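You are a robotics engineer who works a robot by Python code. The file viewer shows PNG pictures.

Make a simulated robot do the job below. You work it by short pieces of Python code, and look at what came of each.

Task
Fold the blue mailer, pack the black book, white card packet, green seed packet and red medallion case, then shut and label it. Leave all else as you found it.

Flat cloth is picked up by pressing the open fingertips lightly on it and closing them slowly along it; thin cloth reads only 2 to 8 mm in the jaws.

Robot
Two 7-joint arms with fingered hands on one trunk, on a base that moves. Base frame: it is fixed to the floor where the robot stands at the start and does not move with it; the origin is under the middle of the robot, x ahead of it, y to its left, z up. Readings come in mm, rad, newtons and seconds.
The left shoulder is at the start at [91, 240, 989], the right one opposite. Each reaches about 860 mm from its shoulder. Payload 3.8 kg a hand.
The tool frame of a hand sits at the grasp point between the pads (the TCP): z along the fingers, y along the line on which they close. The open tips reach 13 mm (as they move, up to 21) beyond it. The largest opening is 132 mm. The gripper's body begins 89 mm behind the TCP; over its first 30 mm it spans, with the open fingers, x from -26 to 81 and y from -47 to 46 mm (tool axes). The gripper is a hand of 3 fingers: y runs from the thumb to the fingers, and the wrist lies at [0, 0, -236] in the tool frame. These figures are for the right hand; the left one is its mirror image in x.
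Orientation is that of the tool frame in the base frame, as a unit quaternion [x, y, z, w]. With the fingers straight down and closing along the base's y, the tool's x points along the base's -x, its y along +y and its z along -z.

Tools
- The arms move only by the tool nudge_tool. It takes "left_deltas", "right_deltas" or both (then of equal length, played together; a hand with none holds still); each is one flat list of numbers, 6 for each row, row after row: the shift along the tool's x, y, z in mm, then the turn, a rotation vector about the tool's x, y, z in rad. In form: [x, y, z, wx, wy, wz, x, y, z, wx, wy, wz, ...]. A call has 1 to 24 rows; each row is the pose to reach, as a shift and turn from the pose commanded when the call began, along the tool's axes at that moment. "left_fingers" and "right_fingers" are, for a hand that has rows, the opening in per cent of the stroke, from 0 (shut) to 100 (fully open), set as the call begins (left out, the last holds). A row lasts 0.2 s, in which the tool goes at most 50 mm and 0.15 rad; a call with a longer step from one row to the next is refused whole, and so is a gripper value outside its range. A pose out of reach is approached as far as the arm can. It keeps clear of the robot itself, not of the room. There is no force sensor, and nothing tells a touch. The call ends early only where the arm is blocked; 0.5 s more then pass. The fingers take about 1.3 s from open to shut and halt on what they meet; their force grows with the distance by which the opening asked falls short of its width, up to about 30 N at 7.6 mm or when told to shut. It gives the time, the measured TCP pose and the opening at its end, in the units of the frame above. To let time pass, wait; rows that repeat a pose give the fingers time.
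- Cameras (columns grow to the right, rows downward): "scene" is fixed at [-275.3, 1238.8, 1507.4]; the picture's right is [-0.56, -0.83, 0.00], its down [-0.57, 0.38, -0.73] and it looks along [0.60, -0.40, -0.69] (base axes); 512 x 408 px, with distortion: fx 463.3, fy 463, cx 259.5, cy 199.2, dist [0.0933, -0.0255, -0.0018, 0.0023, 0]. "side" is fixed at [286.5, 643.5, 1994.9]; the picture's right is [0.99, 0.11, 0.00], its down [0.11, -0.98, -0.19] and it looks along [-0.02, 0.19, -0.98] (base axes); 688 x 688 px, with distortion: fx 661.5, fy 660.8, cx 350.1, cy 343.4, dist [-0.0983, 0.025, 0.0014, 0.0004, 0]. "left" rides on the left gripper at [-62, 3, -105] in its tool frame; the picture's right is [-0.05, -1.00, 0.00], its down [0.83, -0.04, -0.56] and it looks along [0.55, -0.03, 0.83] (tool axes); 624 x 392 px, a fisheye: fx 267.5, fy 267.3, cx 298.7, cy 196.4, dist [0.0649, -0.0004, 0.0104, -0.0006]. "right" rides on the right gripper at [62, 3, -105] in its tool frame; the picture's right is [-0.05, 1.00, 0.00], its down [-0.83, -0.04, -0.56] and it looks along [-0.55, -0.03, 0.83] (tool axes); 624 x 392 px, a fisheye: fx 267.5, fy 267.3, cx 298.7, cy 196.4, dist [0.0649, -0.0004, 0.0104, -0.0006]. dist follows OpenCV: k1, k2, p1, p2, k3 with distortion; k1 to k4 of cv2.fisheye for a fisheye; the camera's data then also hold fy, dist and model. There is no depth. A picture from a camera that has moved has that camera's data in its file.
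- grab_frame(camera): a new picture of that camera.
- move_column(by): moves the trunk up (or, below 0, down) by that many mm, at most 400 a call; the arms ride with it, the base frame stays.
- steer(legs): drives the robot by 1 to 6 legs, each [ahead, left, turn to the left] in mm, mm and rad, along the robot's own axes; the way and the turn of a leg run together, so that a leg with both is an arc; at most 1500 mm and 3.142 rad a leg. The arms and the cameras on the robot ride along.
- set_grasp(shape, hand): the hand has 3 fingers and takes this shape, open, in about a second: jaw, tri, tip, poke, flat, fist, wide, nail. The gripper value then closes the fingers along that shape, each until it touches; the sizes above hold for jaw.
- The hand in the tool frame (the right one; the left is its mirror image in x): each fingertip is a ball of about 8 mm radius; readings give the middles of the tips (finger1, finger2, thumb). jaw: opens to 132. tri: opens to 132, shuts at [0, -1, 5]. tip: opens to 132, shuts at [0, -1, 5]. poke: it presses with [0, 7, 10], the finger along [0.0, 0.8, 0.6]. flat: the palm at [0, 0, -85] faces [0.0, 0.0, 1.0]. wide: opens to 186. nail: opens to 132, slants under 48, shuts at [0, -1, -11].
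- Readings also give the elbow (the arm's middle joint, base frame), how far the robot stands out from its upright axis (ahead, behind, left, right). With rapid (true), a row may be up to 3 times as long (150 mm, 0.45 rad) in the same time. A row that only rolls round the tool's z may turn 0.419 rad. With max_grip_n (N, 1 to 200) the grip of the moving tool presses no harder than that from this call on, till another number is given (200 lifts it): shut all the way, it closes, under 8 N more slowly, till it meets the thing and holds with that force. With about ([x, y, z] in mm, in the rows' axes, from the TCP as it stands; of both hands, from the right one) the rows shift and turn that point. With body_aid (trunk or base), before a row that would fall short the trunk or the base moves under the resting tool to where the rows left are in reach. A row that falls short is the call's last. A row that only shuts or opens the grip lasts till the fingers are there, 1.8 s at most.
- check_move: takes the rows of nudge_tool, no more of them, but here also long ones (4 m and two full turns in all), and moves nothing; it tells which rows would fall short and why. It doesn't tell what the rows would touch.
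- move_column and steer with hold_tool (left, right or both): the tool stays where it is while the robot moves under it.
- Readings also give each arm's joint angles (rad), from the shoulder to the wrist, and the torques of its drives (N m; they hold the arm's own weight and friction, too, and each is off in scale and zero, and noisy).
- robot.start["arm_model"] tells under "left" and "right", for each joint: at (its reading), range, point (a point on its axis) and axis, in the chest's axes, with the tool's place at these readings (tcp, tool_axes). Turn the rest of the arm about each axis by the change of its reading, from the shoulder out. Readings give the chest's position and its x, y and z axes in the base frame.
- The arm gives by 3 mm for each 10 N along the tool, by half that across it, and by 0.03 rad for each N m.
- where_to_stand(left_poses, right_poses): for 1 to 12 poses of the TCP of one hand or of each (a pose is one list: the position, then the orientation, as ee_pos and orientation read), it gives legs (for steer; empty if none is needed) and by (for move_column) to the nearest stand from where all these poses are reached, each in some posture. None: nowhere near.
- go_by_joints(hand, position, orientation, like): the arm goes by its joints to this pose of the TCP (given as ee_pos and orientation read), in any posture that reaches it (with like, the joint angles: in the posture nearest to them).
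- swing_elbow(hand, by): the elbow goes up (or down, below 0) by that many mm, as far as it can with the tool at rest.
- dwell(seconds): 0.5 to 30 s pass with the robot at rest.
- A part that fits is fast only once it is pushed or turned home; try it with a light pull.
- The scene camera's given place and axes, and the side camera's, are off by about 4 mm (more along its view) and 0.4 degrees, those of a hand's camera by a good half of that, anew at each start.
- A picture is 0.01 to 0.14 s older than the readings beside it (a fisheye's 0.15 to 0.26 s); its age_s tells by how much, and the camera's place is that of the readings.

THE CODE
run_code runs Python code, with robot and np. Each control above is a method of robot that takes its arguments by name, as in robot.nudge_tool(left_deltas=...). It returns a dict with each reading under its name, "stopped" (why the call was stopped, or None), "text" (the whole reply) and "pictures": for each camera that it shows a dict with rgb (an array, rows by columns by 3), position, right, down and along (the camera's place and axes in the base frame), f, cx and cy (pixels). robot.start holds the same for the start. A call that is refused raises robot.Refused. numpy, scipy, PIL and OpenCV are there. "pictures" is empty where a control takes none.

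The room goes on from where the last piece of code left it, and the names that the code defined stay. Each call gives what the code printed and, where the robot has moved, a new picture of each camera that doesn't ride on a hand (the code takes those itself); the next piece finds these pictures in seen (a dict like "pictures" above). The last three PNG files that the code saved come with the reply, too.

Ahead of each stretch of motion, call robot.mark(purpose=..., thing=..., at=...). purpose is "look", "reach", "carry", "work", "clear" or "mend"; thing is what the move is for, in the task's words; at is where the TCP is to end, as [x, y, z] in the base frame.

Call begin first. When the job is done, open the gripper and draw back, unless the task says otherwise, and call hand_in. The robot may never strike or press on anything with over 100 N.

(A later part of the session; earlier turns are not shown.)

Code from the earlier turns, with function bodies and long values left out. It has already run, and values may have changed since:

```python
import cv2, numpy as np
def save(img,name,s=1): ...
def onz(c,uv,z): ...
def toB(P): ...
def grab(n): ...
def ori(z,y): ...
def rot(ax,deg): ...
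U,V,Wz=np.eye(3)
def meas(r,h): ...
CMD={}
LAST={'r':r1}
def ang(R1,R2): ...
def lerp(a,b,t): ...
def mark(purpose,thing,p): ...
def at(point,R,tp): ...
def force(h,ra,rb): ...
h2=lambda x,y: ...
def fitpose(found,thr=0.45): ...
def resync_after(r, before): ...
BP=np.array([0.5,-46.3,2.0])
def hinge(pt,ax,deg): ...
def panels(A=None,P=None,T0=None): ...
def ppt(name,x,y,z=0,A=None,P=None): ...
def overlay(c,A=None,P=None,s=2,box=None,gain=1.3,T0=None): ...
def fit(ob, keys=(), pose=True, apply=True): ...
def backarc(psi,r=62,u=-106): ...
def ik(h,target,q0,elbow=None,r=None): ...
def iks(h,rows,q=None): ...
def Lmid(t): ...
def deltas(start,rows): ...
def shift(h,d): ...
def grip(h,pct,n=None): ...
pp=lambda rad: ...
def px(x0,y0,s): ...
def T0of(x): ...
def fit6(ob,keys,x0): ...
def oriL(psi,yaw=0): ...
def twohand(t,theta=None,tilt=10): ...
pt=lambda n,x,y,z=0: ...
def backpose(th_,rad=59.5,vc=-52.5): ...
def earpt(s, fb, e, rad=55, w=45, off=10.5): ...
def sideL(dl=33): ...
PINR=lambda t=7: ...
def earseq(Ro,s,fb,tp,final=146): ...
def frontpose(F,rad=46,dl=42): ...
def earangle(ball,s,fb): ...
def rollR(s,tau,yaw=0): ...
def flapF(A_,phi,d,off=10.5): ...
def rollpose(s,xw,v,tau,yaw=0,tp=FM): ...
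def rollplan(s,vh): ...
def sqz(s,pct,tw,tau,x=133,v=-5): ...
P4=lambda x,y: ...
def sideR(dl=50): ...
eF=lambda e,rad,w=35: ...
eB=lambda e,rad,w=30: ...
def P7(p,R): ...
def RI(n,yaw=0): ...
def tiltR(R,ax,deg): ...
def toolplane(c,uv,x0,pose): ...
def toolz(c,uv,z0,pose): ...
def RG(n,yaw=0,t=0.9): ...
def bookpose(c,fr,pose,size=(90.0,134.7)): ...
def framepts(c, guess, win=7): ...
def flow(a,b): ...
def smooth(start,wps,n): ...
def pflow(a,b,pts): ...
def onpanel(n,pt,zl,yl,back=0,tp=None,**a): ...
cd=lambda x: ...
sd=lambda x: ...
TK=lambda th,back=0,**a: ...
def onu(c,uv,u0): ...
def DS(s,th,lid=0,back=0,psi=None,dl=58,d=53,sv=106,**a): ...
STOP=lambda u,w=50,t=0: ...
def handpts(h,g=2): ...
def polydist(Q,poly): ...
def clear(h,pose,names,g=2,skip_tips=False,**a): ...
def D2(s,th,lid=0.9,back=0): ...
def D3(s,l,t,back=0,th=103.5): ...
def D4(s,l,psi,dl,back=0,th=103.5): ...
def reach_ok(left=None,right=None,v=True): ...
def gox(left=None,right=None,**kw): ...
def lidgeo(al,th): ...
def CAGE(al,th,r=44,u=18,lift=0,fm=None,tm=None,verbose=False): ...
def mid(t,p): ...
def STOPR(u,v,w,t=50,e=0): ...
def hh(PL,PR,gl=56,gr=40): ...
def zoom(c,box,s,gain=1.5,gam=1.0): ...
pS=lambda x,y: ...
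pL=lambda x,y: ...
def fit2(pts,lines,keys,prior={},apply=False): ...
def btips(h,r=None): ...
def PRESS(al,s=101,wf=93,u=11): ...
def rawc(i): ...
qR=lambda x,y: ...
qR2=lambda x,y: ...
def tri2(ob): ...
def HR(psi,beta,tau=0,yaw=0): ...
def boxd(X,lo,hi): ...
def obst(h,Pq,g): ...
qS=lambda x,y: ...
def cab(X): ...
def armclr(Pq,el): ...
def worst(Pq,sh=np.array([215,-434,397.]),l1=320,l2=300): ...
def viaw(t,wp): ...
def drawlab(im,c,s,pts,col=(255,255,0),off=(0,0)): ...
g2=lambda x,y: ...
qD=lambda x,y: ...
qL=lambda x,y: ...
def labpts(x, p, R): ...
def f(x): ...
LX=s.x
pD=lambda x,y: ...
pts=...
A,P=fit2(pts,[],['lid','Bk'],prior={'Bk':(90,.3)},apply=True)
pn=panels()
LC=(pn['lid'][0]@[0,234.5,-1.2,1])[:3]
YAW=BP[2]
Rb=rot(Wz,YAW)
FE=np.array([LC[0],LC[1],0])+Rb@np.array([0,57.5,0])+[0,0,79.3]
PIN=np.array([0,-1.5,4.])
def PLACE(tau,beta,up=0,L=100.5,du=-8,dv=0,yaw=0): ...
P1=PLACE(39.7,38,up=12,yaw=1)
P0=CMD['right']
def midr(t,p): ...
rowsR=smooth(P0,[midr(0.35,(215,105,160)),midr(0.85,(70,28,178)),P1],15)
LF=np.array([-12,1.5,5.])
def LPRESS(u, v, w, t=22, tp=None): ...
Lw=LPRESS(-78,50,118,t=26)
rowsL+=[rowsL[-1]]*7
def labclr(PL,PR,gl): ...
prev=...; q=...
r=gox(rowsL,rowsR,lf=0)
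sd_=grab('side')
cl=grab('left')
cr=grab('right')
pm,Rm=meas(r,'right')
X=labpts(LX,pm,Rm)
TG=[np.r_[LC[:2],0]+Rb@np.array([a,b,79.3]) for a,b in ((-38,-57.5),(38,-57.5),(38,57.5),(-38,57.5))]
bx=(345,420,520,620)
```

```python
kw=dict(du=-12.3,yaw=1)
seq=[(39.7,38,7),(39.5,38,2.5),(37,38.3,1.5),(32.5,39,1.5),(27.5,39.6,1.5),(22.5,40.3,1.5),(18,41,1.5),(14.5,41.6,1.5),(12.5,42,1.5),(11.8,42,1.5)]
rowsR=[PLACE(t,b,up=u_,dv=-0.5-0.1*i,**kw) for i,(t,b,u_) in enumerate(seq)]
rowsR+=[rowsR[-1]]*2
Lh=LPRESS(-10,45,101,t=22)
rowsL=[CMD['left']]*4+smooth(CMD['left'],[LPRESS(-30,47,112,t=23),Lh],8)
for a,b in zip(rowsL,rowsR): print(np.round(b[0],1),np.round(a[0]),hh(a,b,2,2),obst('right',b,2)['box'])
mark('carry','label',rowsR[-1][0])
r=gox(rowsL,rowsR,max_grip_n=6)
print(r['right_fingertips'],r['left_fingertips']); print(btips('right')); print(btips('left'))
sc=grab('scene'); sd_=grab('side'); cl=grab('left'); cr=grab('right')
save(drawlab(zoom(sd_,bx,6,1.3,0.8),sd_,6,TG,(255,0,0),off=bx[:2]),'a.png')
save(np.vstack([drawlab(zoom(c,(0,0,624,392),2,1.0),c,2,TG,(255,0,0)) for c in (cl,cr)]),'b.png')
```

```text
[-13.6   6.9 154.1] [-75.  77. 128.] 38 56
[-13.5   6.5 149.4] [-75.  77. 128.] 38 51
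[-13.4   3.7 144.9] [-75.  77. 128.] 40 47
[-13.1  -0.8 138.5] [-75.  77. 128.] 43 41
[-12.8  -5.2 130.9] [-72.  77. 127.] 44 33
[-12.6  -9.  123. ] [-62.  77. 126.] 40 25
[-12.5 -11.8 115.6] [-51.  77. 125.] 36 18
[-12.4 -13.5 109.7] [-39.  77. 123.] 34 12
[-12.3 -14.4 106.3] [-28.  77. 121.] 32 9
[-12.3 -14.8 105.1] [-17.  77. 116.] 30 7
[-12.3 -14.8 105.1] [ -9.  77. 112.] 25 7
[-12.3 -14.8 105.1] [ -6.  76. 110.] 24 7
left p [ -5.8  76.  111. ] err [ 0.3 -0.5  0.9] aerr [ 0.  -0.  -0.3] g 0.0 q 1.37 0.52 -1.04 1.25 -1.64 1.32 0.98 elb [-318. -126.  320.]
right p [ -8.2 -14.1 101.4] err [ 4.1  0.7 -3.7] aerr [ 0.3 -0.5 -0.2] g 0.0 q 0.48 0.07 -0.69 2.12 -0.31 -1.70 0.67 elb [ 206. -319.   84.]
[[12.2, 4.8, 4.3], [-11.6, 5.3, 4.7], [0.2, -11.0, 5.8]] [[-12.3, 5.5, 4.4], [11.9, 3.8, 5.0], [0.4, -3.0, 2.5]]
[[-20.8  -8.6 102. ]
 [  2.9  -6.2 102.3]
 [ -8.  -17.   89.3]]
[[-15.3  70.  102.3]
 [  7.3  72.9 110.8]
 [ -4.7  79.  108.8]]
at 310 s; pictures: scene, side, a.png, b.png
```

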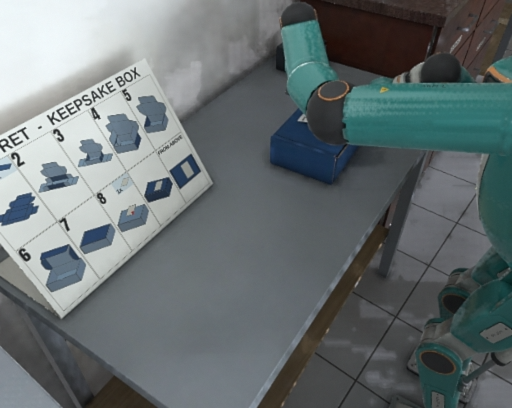

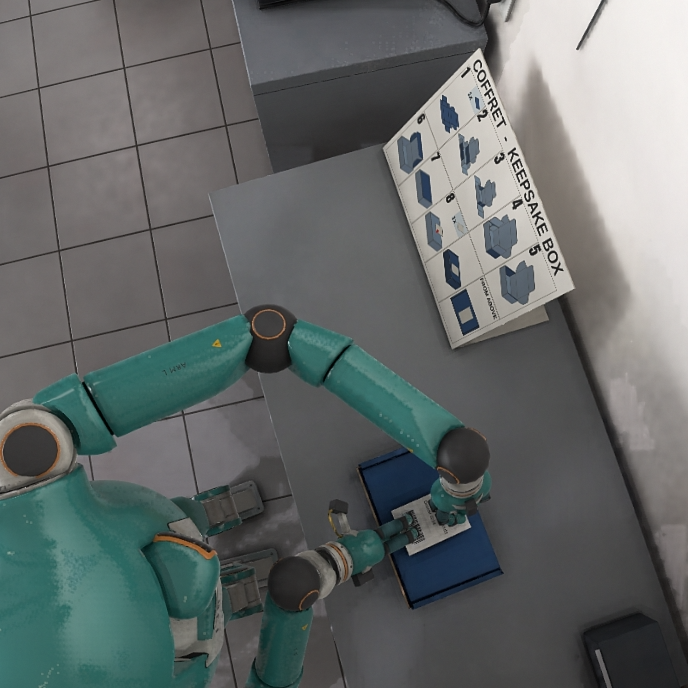

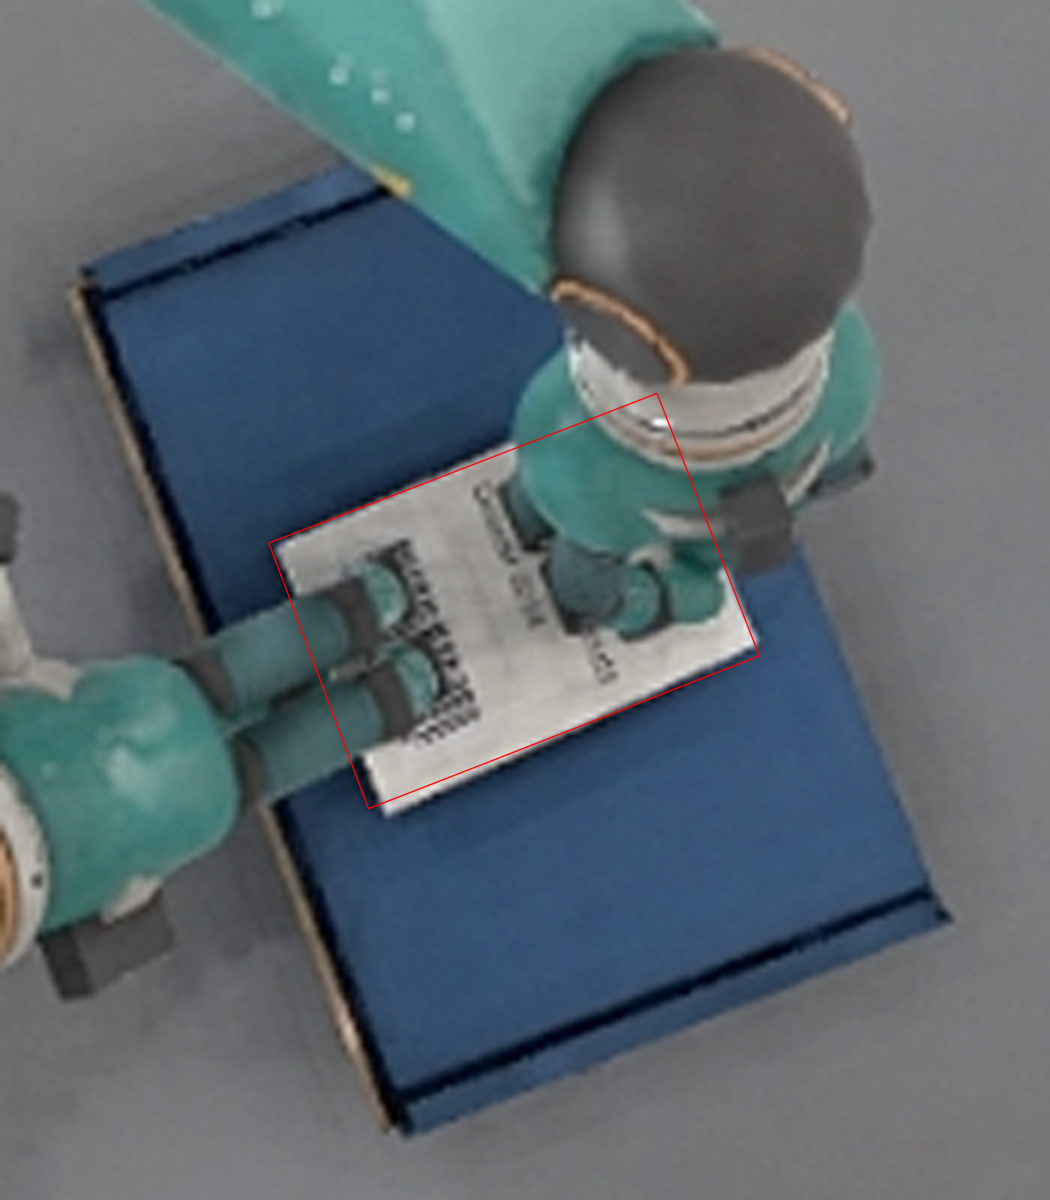

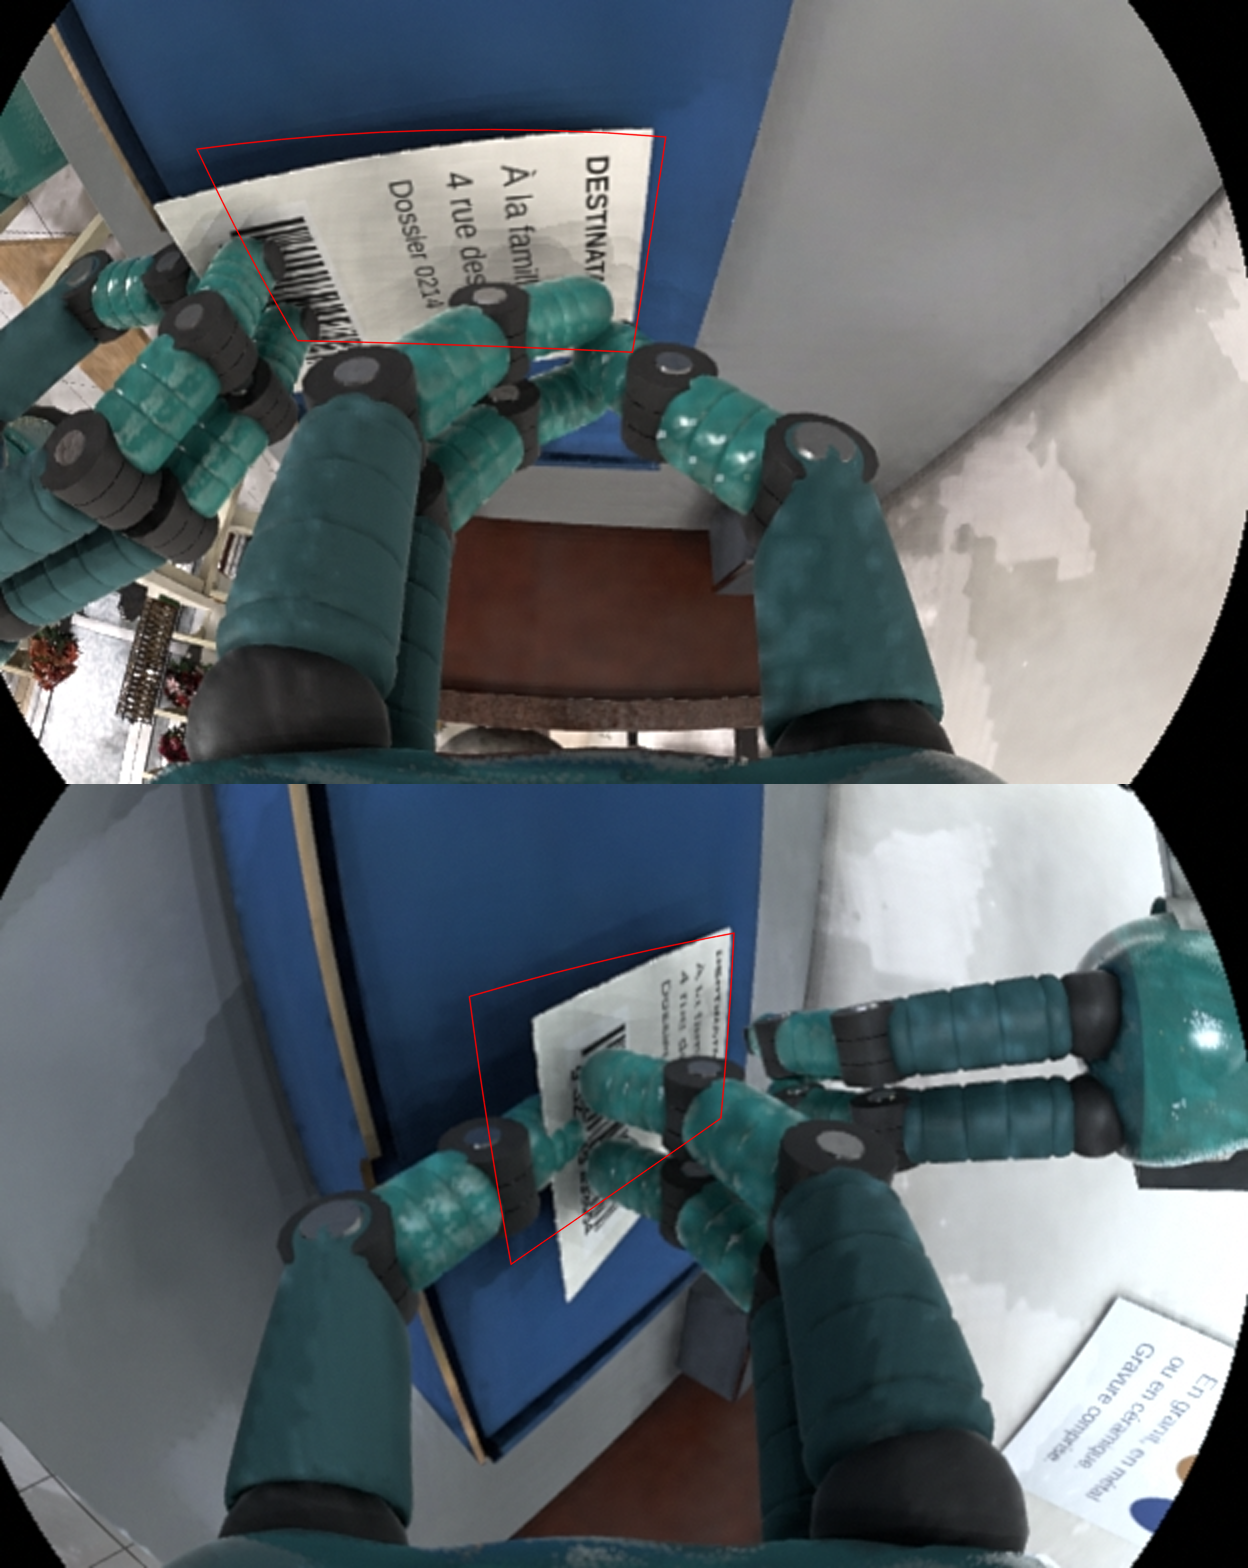

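```python
LF=np.array([-12.3,5.0,4.5])
Lhold=LPRESS(-6,45,86.6,t=22)
rowsL=smooth(CMD['left'],[LPRESS(-6.5,45,92,t=22),Lhold],4)
mark('work','label, far end held down',Lhold[0])
r0=LAST['r']
r=gox(rowsL,None)
print(btips('left'),r['left_fingertips'])
cl=grab('left'); cr=grab('right')
save(np.vstack([drawlab(zoom(c,(0,0,624,392),2,1.0),c,2,TG,(255,0,0)) for c in (cl,cr)]),'b.png')
P0=CMD['right']
def rb(dv,dw,be,du=0): 
    R=rot(Wz,YAW+1)@HR(0,be); return at(P0[0]+P0[1]@PIN+Rb@np.array([du,dv,dw]),R,PIN)
Rend=(np.array([205,-40,190.]),HR(12,38))
rowsR=[rb(0,1.5,42),rb(-5,2.5,42.7),rb(-13,3.5,44),rb(-22,5,45.5)]
rowsR+=smooth(rowsR[-1],[rb(-29,16,47,5),rb(-25,50,46,70),Rend],10)
prev=P0; q=LAST['r']['right_joint angles']
for b in rowsR:
    q,e,el=ik('right',b,q)
    print(np.round(b[0]),np.round(b[0]-236*b[1][:,2]),round(np.linalg.norm(b[0]-prev[0])),round(ang(b[1],prev[1]),3),'hh',hh(Lhold,b,2,13),'box',obst('right',b,13)['box'],'cab',worst(b),np.round(el),' '.join('%.2f'%x for x in q)); prev=b
t=reach_ok(None,rowsR)
```

```text
left p [-0.8 80.9 97.4] err [1.1 0.7 2. ] aerr [ 0.2 -0.  -0.2] g 0.0 q 1.37 0.48 -1.05 1.20 -1.65 1.29 0.95 elb [-308. -125.  311.]
right p [ -8.2 -14.1 101.5] err [ 4.1  0.6 -3.6] aerr [ 0.3 -0.5 -0.2] g 0.0 q 0.48 0.07 -0.69 2.12 -0.31 -1.70 0.66 elb [ 206. -319.   84.]
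[[-10.2  74.9  88.7]
 [ 12.3  77.8  97.2]
 [  0.3  84.   95.2]] [[-12.3, 5.5, 4.4], [11.9, 3.8, 5.0], [0.4, -3.0, 2.5]]
[-12. -15. 107.] [   1. -190.  265.] 2 0.0 hh 22 box 5 cab 111 [ 212. -307.   88.] 0.52 0.09 -0.71 2.12 -0.27 -1.73 0.71
[-12. -20. 108.] [   1. -193.  268.] 5 0.012 hh 26 box 6 cab 111 [ 219. -299.   92.] 0.55 0.11 -0.74 2.13 -0.24 -1.77 0.75
[-12. -28. 109.] [   1. -197.  273.] 8 0.023 hh 33 box 7 cab 112 [ 223. -292.   96.] 0.57 0.13 -0.76 2.15 -0.21 -1.81 0.79
[-11. -37. 110.] [   2. -201.  279.] 9 0.026 hh 42 box 9 cab 112 [ 226. -285.  100.] 0.60 0.15 -0.77 2.17 -0.17 -1.86 0.82
[ -8. -39. 116.] [   5. -202.  286.] 7 0.013 hh 44 box 14 cab 111 [ 231. -276.  105.] 0.62 0.17 -0.77 2.19 -0.13 -1.90 0.84
[  7. -42. 128.] [  19. -203.  300.] 19 0.009 hh 48 box 26 cab 103 [ 243. -266.  112.] 0.65 0.21 -0.75 2.24 -0.06 -1.95 0.86
[ 33. -39. 141.] [  45. -201.  312.] 30 0.007 hh 51 box 40 cab 92 [ 268. -258.  121.] 0.67 0.29 -0.71 2.30 0.02 -1.97 0.87
[ 60. -36. 155.] [  73. -199.  324.] 31 0.008 hh 65 box 53 cab 89 [ 296. -252.  132.] 0.68 0.38 -0.65 2.37 0.11 -1.97 0.88
[ 90. -36. 163.] [ 107. -204.  327.] 30 0.039 hh 88 box 61 cab 99 [ 336. -259.  143.] 0.65 0.50 -0.61 2.44 0.20 -1.91 0.89
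[119. -37. 170.] [ 142. -209.  330.] 30 0.039 hh 114 box 68 cab 126 [ 378. -273.  158.] 0.61 0.64 -0.55 2.50 0.30 -1.83 0.90
[149. -38. 177.] [ 177. -214.  332.] 31 0.04 hh 142 box 77 cab 155 [ 172. -357.   73.] 0.36 -0.12 -0.03 2.51 -0.07 -1.88 -0.10
[178. -39. 184.] [ 212. -218.  334.] 30 0.038 hh 170 box 94 cab 178 [ 273. -344.   78.] 0.37 0.20 0.00 2.51 0.24 -1.86 0.14
[198. -40. 188.] [ 235. -221.  335.] 21 0.027 hh 190 box 109 cab 171 [ 357. -351.  103.] 0.34 0.47 0.00 2.51 0.47 -1.73 0.33
[205. -40. 190.] [ 244. -222.  335.] 7 0.009 hh 196 box 115 cab 164 [ 384. -357.  116.] 0.32 0.56 0.00 2.51 0.53 -1.67 0.39
right hand would fall short: row 11, 12, 13, 14 (row 11: joint 4 at its end (1 is at the shoulder); short by 9.0 mm and 0.017 rad; another posture of the arm reaches the last pose; with body_aid the robot looks for a place from which the rows are in reach)
right fingertips at the last pose, as now bent (base frame): [[441.0, 368.0, 990.0], [455.0, 348.0, 990.0], [440.0, 352.0, 978.0]]
at 312 s; pictures: scene, side, b.png
```

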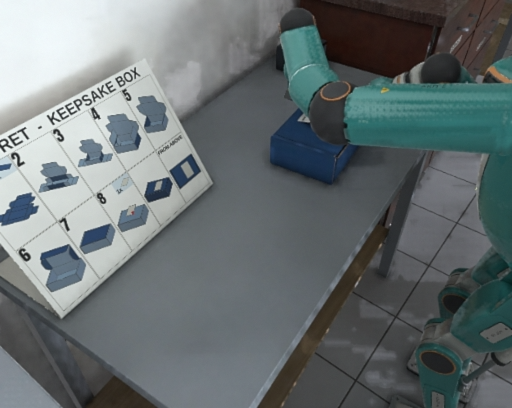

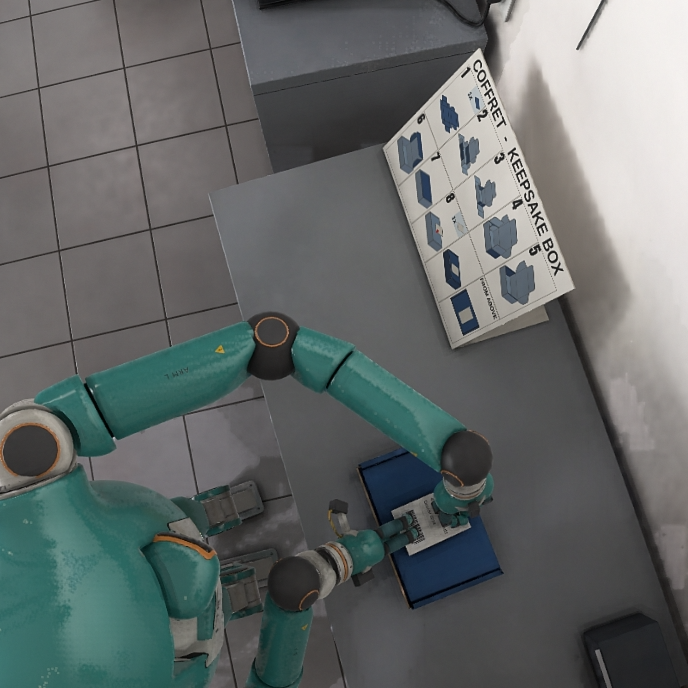

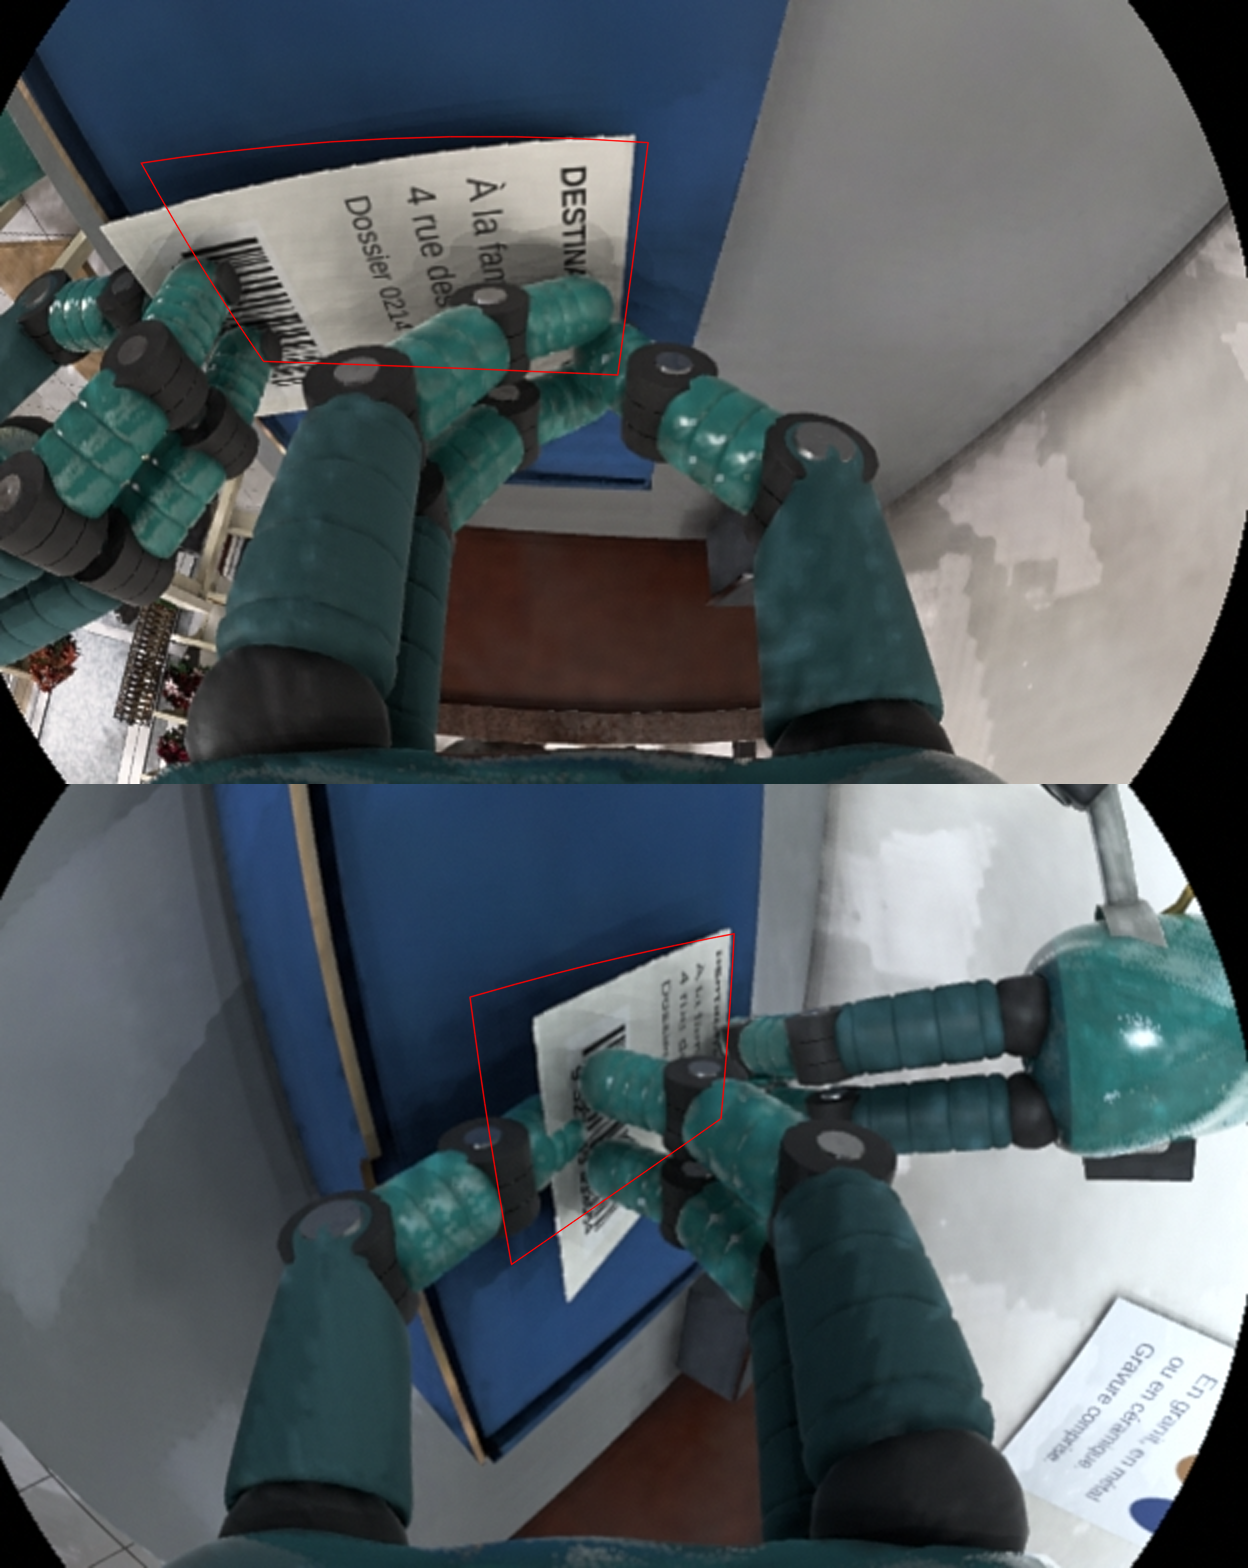

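```python
rowsR=[rb(0,0.5,42),rb(0,1.5,42),rb(-5,2.5,42.5),rb(-13,3.5,43.3),rb(-22,5,44),rb(-28,12,44.5,3),rb(-29,18,44.5,8)]
rowsL=[LPRESS(-6,45,w_,t=22) for w_ in (85.2,85.2,85.2,85.0,84.3,83.6,83.6)]
mark('clear','label',rowsR[-1][0])
r0=LAST['r']
r=gox(rowsL,rowsR,rf=9)
print(btips('left'),r['left_fingertips']); print(btips('right'),force('left',r0,r))
sc=grab('scene'); sd_=grab('side'); cl=grab('left'); cr=grab('right')
save(drawlab(zoom(sd_,bx,6,1.3,0.8),sd_,6,TG,(255,0,0),off=bx[:2]),'a.png')
save(np.vstack([drawlab(zoom(c,(0,0,624,392),2,1.0),c,2,TG,(255,0,0)) for c in (cl,cr)]),'b.png')
```

```text
left p [-1.3 80.3 96.2] err [0.6 0.1 3.8] aerr [ 0.1  0.  -0.2] g 0.0 q 1.36 0.48 -1.06 1.20 -1.65 1.29 0.95 elb [-308. -127.  314.]
right p [  1.3 -40.1 119.6] err [ 3.9  3.  -3.6] aerr [-0.  -0.3  0.1] g 11.2 q 0.48 0.04 -0.68 2.22 -0.29 -1.84 0.62 elb [ 202. -322.   80.]
[[-10.5  74.5  89.1]
 [ 11.8  77.3  96. ]
 [ -0.1  83.4  94. ]] [[-11.5, 5.3, 3.0], [11.9, 3.8, 5.0], [0.4, -3.0, 2.5]]
[[-11.5 -27.6 125.7]
 [ 12.8 -25.6 126.4]
 [  1.3 -47.7 105.5]] [-0.8 -1.6  3.2]
at 314 s; pictures: scene, side, a.png, b.png
```

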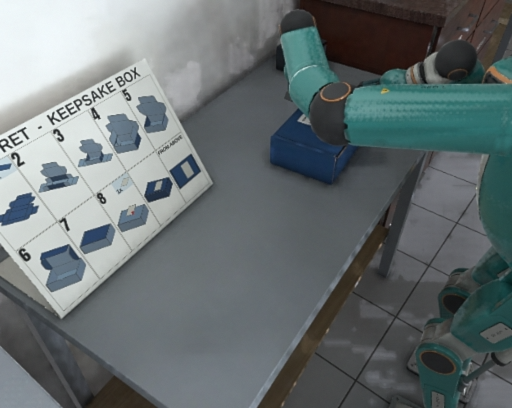

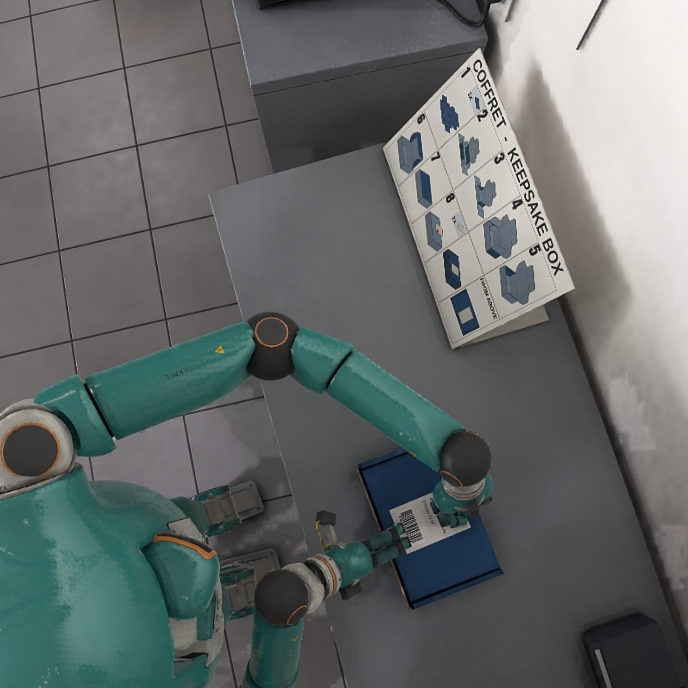

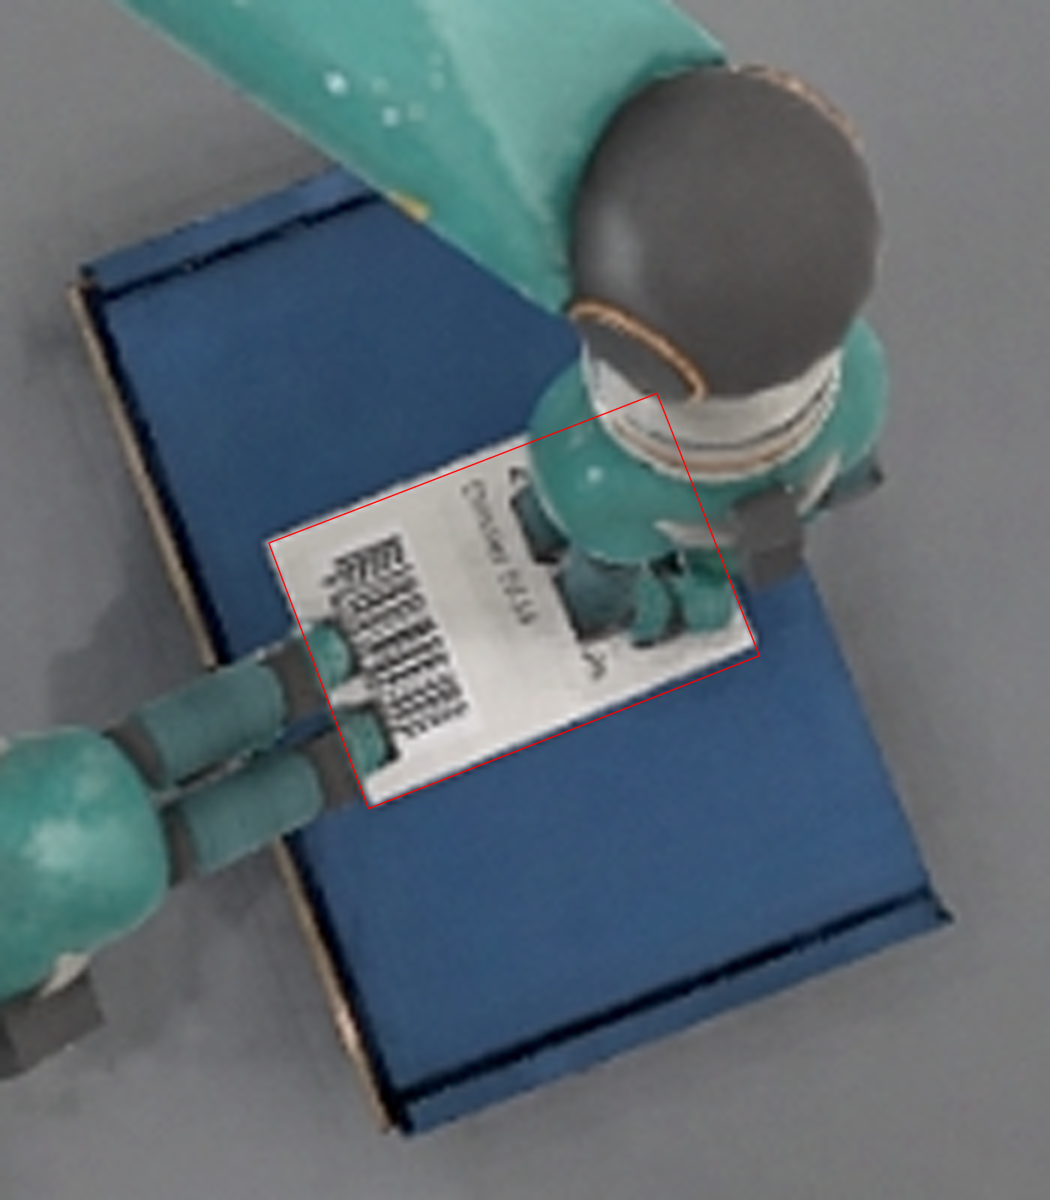

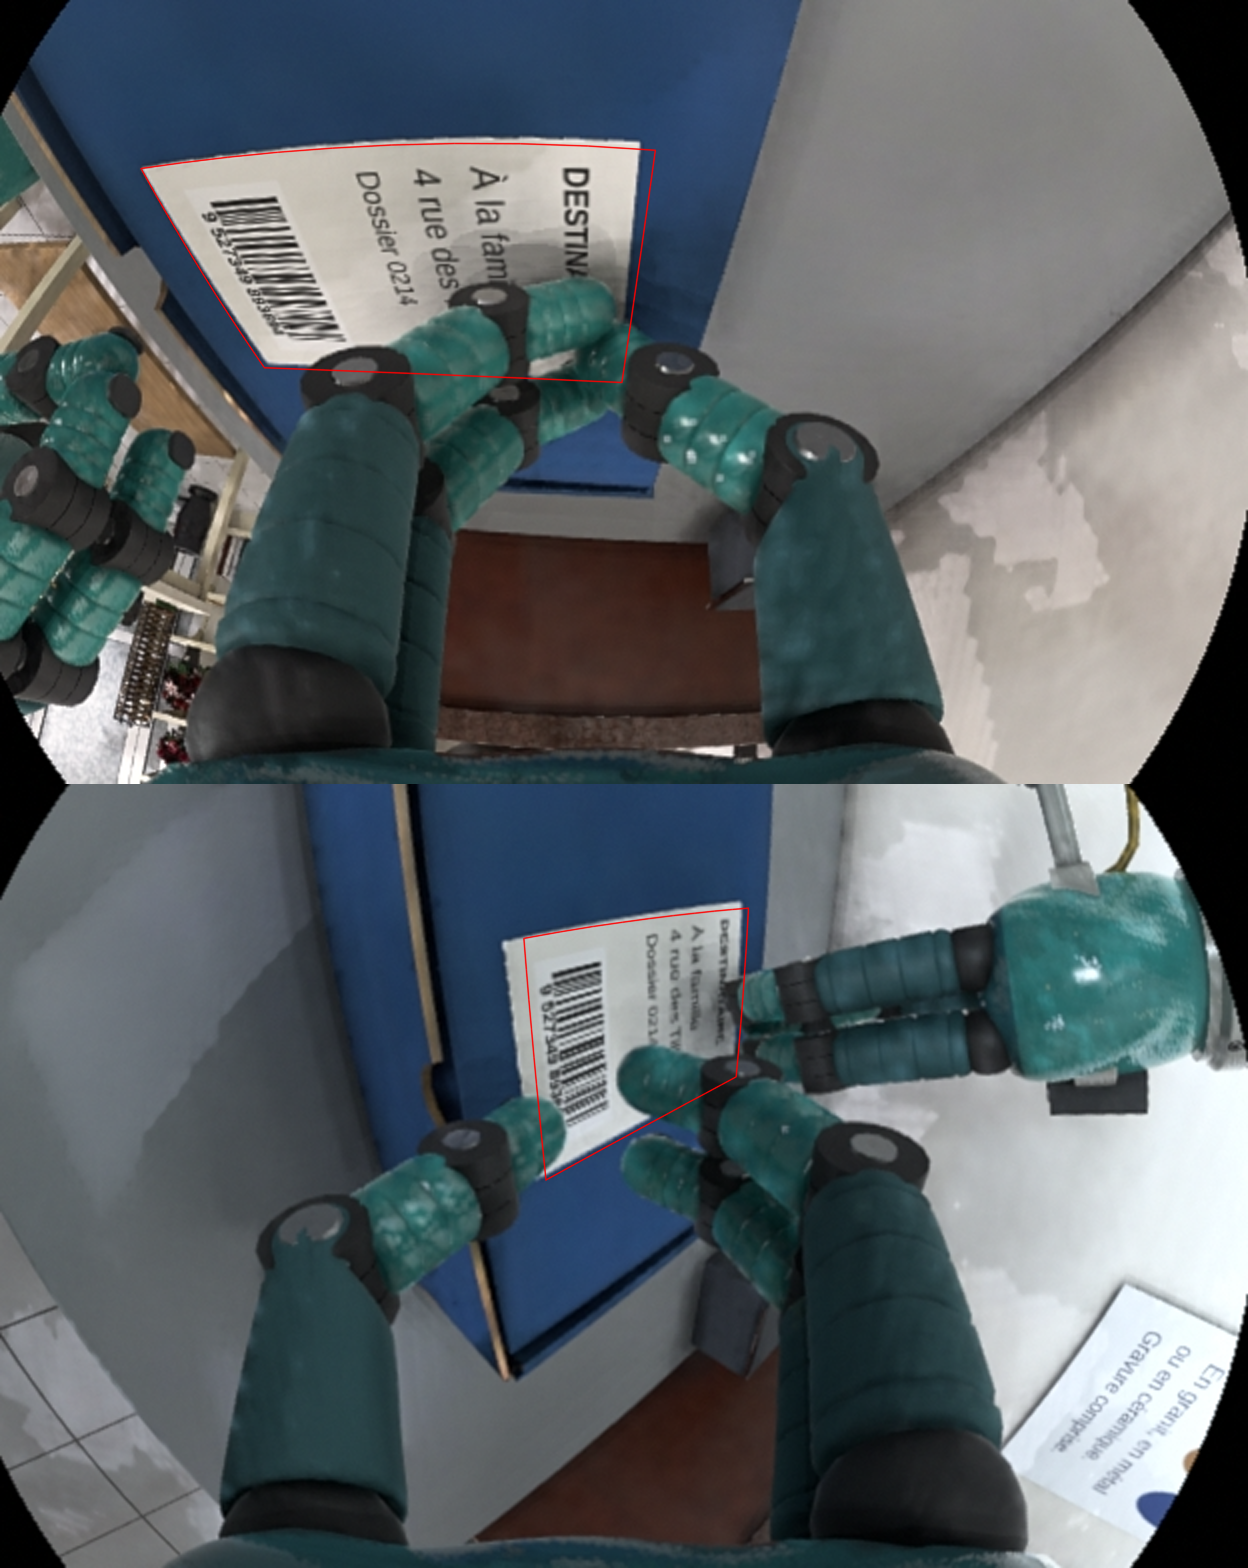

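```python
LM=np.array([0,4.5,4.7])
def LP(v,w,t=0,u=-1): return LPRESS(u,v,w,t=t,tp=LM)
cur=CMD['left']; up=lambda P,d:(P[0]+np.array([0,0,d],float),P[1])
rowsL=[up(cur,-2),up(cur,-3),up(cur,-3),up(cur,5),up(cur,13)]
c0=LP(2,97)
rowsL+=[lerp(rowsL[-1],c0,t) for t in (0.3,0.65,0.93)]
rowsL+=[LP(2,92),LP(2,85),LP(2,81),LP(2,80),LP(2,80),LP(2,89),LP(-4,97),LP(-24,98),LP(-40,95),LP(-42,87),LP(-42,81),LP(-42,79),LP(-42,79)]
Rend=(np.array([215,10,150.]),HR(10,22))
P0=CMD['right']
rowsR=smooth(P0,[(P0[0]+[60,8,18],HR(5,40)),Rend],11); rowsR+=[rowsR[-1]]*(len(rowsL)-len(rowsR))
pl,pr=CMD['left'],CMD['right']; q=LAST['r']['right_joint angles']
for a,b in zip(rowsL,rowsR):
    q,e,el=ik('right',b,q)
    print(np.round(a[0]),round(ang(a[1],pl[1]),3),np.round(b[0]),round(np.linalg.norm(b[0]-pr[0])),round(ang(b[1],pr[1]),3),'hh',hh(a,b,2,50),'box',obst('right',b,50)['box'],'cab',worst(b),np.round(el)); pl,pr=a,b
t=reach_ok(rowsL,rowsR)
```

```text
[-2. 80. 90.] 0.0 [  3. -42. 125.] 6 0.007 hh 38 box 11 cab 105 [ 212. -311.   87.]
[-2. 80. 89.] 0.0 [ 18. -40. 130.] 16 0.021 hh 38 box 15 cab 96 [ 235. -304.   90.]
[-2. 80. 89.] 0.0 [ 42. -37. 137.] 25 0.031 hh 47 box 21 cab 89 [ 265. -301.   95.]
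[-2. 80. 97.] 0.0 [ 68. -32. 142.] 26 0.041 hh 60 box 25 cab 93 [ 300. -304.  101.]
[ -2.  80. 105.] 0.0 [ 93. -25. 143.] 27 0.053 hh 76 box 26 cab 109 [ 337. -315.  109.]
[ -3.  67. 104.] 0.115 [118. -18. 145.] 26 0.052 hh 90 box 26 cab 130 [ 372. -330.  120.]
[ -3.  52. 103.] 0.134 [144. -10. 146.] 27 0.053 hh 106 box 31 cab 147 [ 404. -349.  133.]
[ -4.  40. 102.] 0.108 [170.  -3. 147.] 27 0.053 hh 113 box 49 cab 156 [ 430. -370.  147.]
[-4. 37. 97.] 0.027 [194.   4. 149.] 25 0.05 hh 132 box 70 cab 156 [ 450. -390.  160.]
[-4. 37. 90.] 0.0 [210.   8. 150.] 16 0.033 hh 146 box 84 cab 147 [ 460. -403.  167.]
[-4. 37. 86.] 0.0 [215.  10. 150.] 6 0.011 hh 151 box 90 cab 141 [ 463. -408.  170.]
[-4. 37. 85.] 0.0 [215.  10. 150.] 0 0.0 hh 151 box 90 cab 141 [ 463. -408.  169.]
[-4. 37. 85.] 0.0 [215.  10. 150.] 0 0.0 hh 151 box 90 cab 141 [ 462. -408.  169.]
[-4. 37. 94.] 0.0 [215.  10. 150.] 0 0.0 hh 152 box 90 cab 141 [ 462. -408.  168.]
[ -4.  31. 102.] 0.0 [215.  10. 150.] 0 0.0 hh 151 box 90 cab 141 [ 462. -408.  168.]
[ -2.  11. 103.] 0.0 [215.  10. 150.] 0 0.0 hh 148 box 90 cab 141 [ 462. -408.  168.]
[ -2.  -5. 100.] 0.0 [215.  10. 150.] 0 0.0 hh 139 box 90 cab 141 [ 461. -408.  168.]
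[-1. -7. 92.] 0.0 [215.  10. 150.] 0 0.0 hh 138 box 90 cab 141 [ 461. -408.  167.]
[-1. -7. 86.] 0.0 [215.  10. 150.] 0 0.0 hh 138 box 90 cab 141 [ 461. -409.  167.]
[-1. -7. 84.] 0.0 [215.  10. 150.] 0 0.0 hh 138 box 90 cab 141 [ 461. -409.  167.]
[-1. -7. 84.] 0.0 [215.  10. 150.] 0 0.0 hh 138 box 90 cab 141 [ 461. -409.  167.]
every row is in reach
left fingertips at the last pose, as now bent (base frame): [[380.0, 568.0, 884.0], [392.0, 547.0, 882.0], [393.0, 561.0, 884.0]]
right fingertips at the last pose, as now bent (base frame): [[495.0, 380.0, 960.0], [507.0, 359.0, 961.0], [491.0, 363.0, 934.0]]
at 314 s; pictures: scene, side
```

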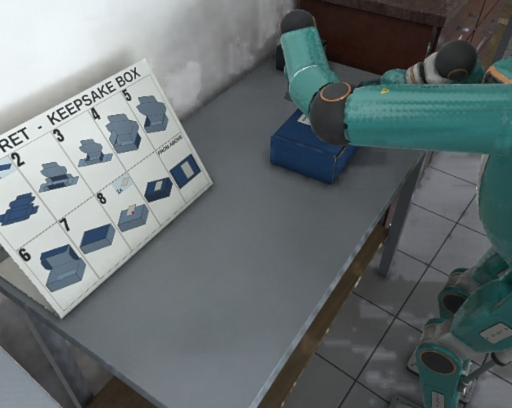

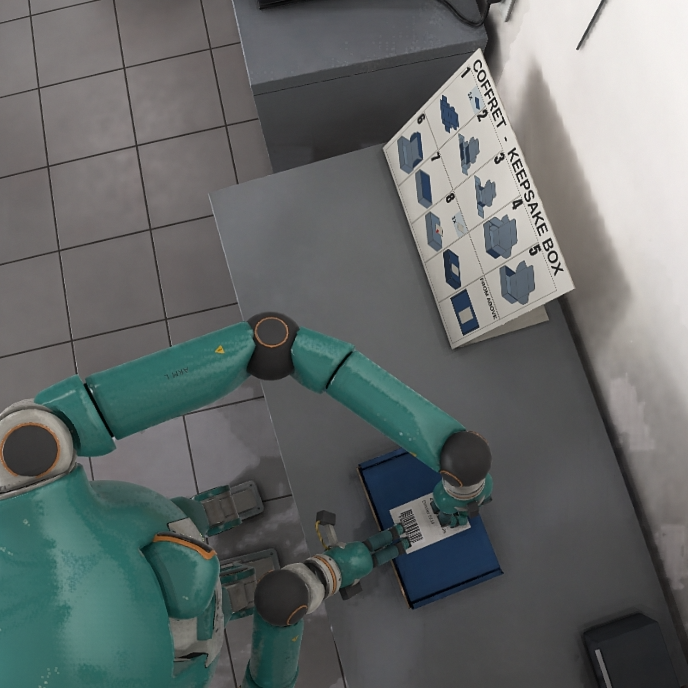

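```python
mark('work','label, pressed on',rowsL[12][0])
r0=LAST['r']
r=gox(rowsL[:13],rowsR[:13],rf=35)
print(btips('left'),r['left_fingertips'])
sc=grab('scene'); sd_=grab('side'); cl=grab('left'); cr=grab('right')
save(np.vstack([drawlab(overlay(cl,s=2,gain=1.0),cl,2,TG,(255,0,0)),zoom(cl,(0,0,624,392),2,1.0)]),'b.png')
save(zoom(sc,(262,90,382,190),8,2.0,0.8),'a.png')
```

```text
left p [-2.2 37.1 90.5] err [1.8 0.6 5.8] aerr [ 0.1 -0.3 -0.2] g 0.0 q 1.50 0.37 -1.23 1.21 -1.73 1.53 1.18 elb [-257. -120.  343.]
right p [221.1  12.5 146.4] err [ 6.1  2.5 -3.6] aerr [-0.2 -0.3 -0. ] g 45.6 q 0.09 0.62 -0.15 2.35 0.19 -1.00 0.47 elb [ 402. -430.  112.]
[[-14.1  31.2  86.6]
 [  9.9  34.   85.6]
 [ -2.   40.1  88. ]] [[-12.2, 5.2, 3.8], [11.9, 3.8, 5.0], [0.4, -3.0, 2.5]]
at 317 s; pictures: scene, side, b.png, a.png
```

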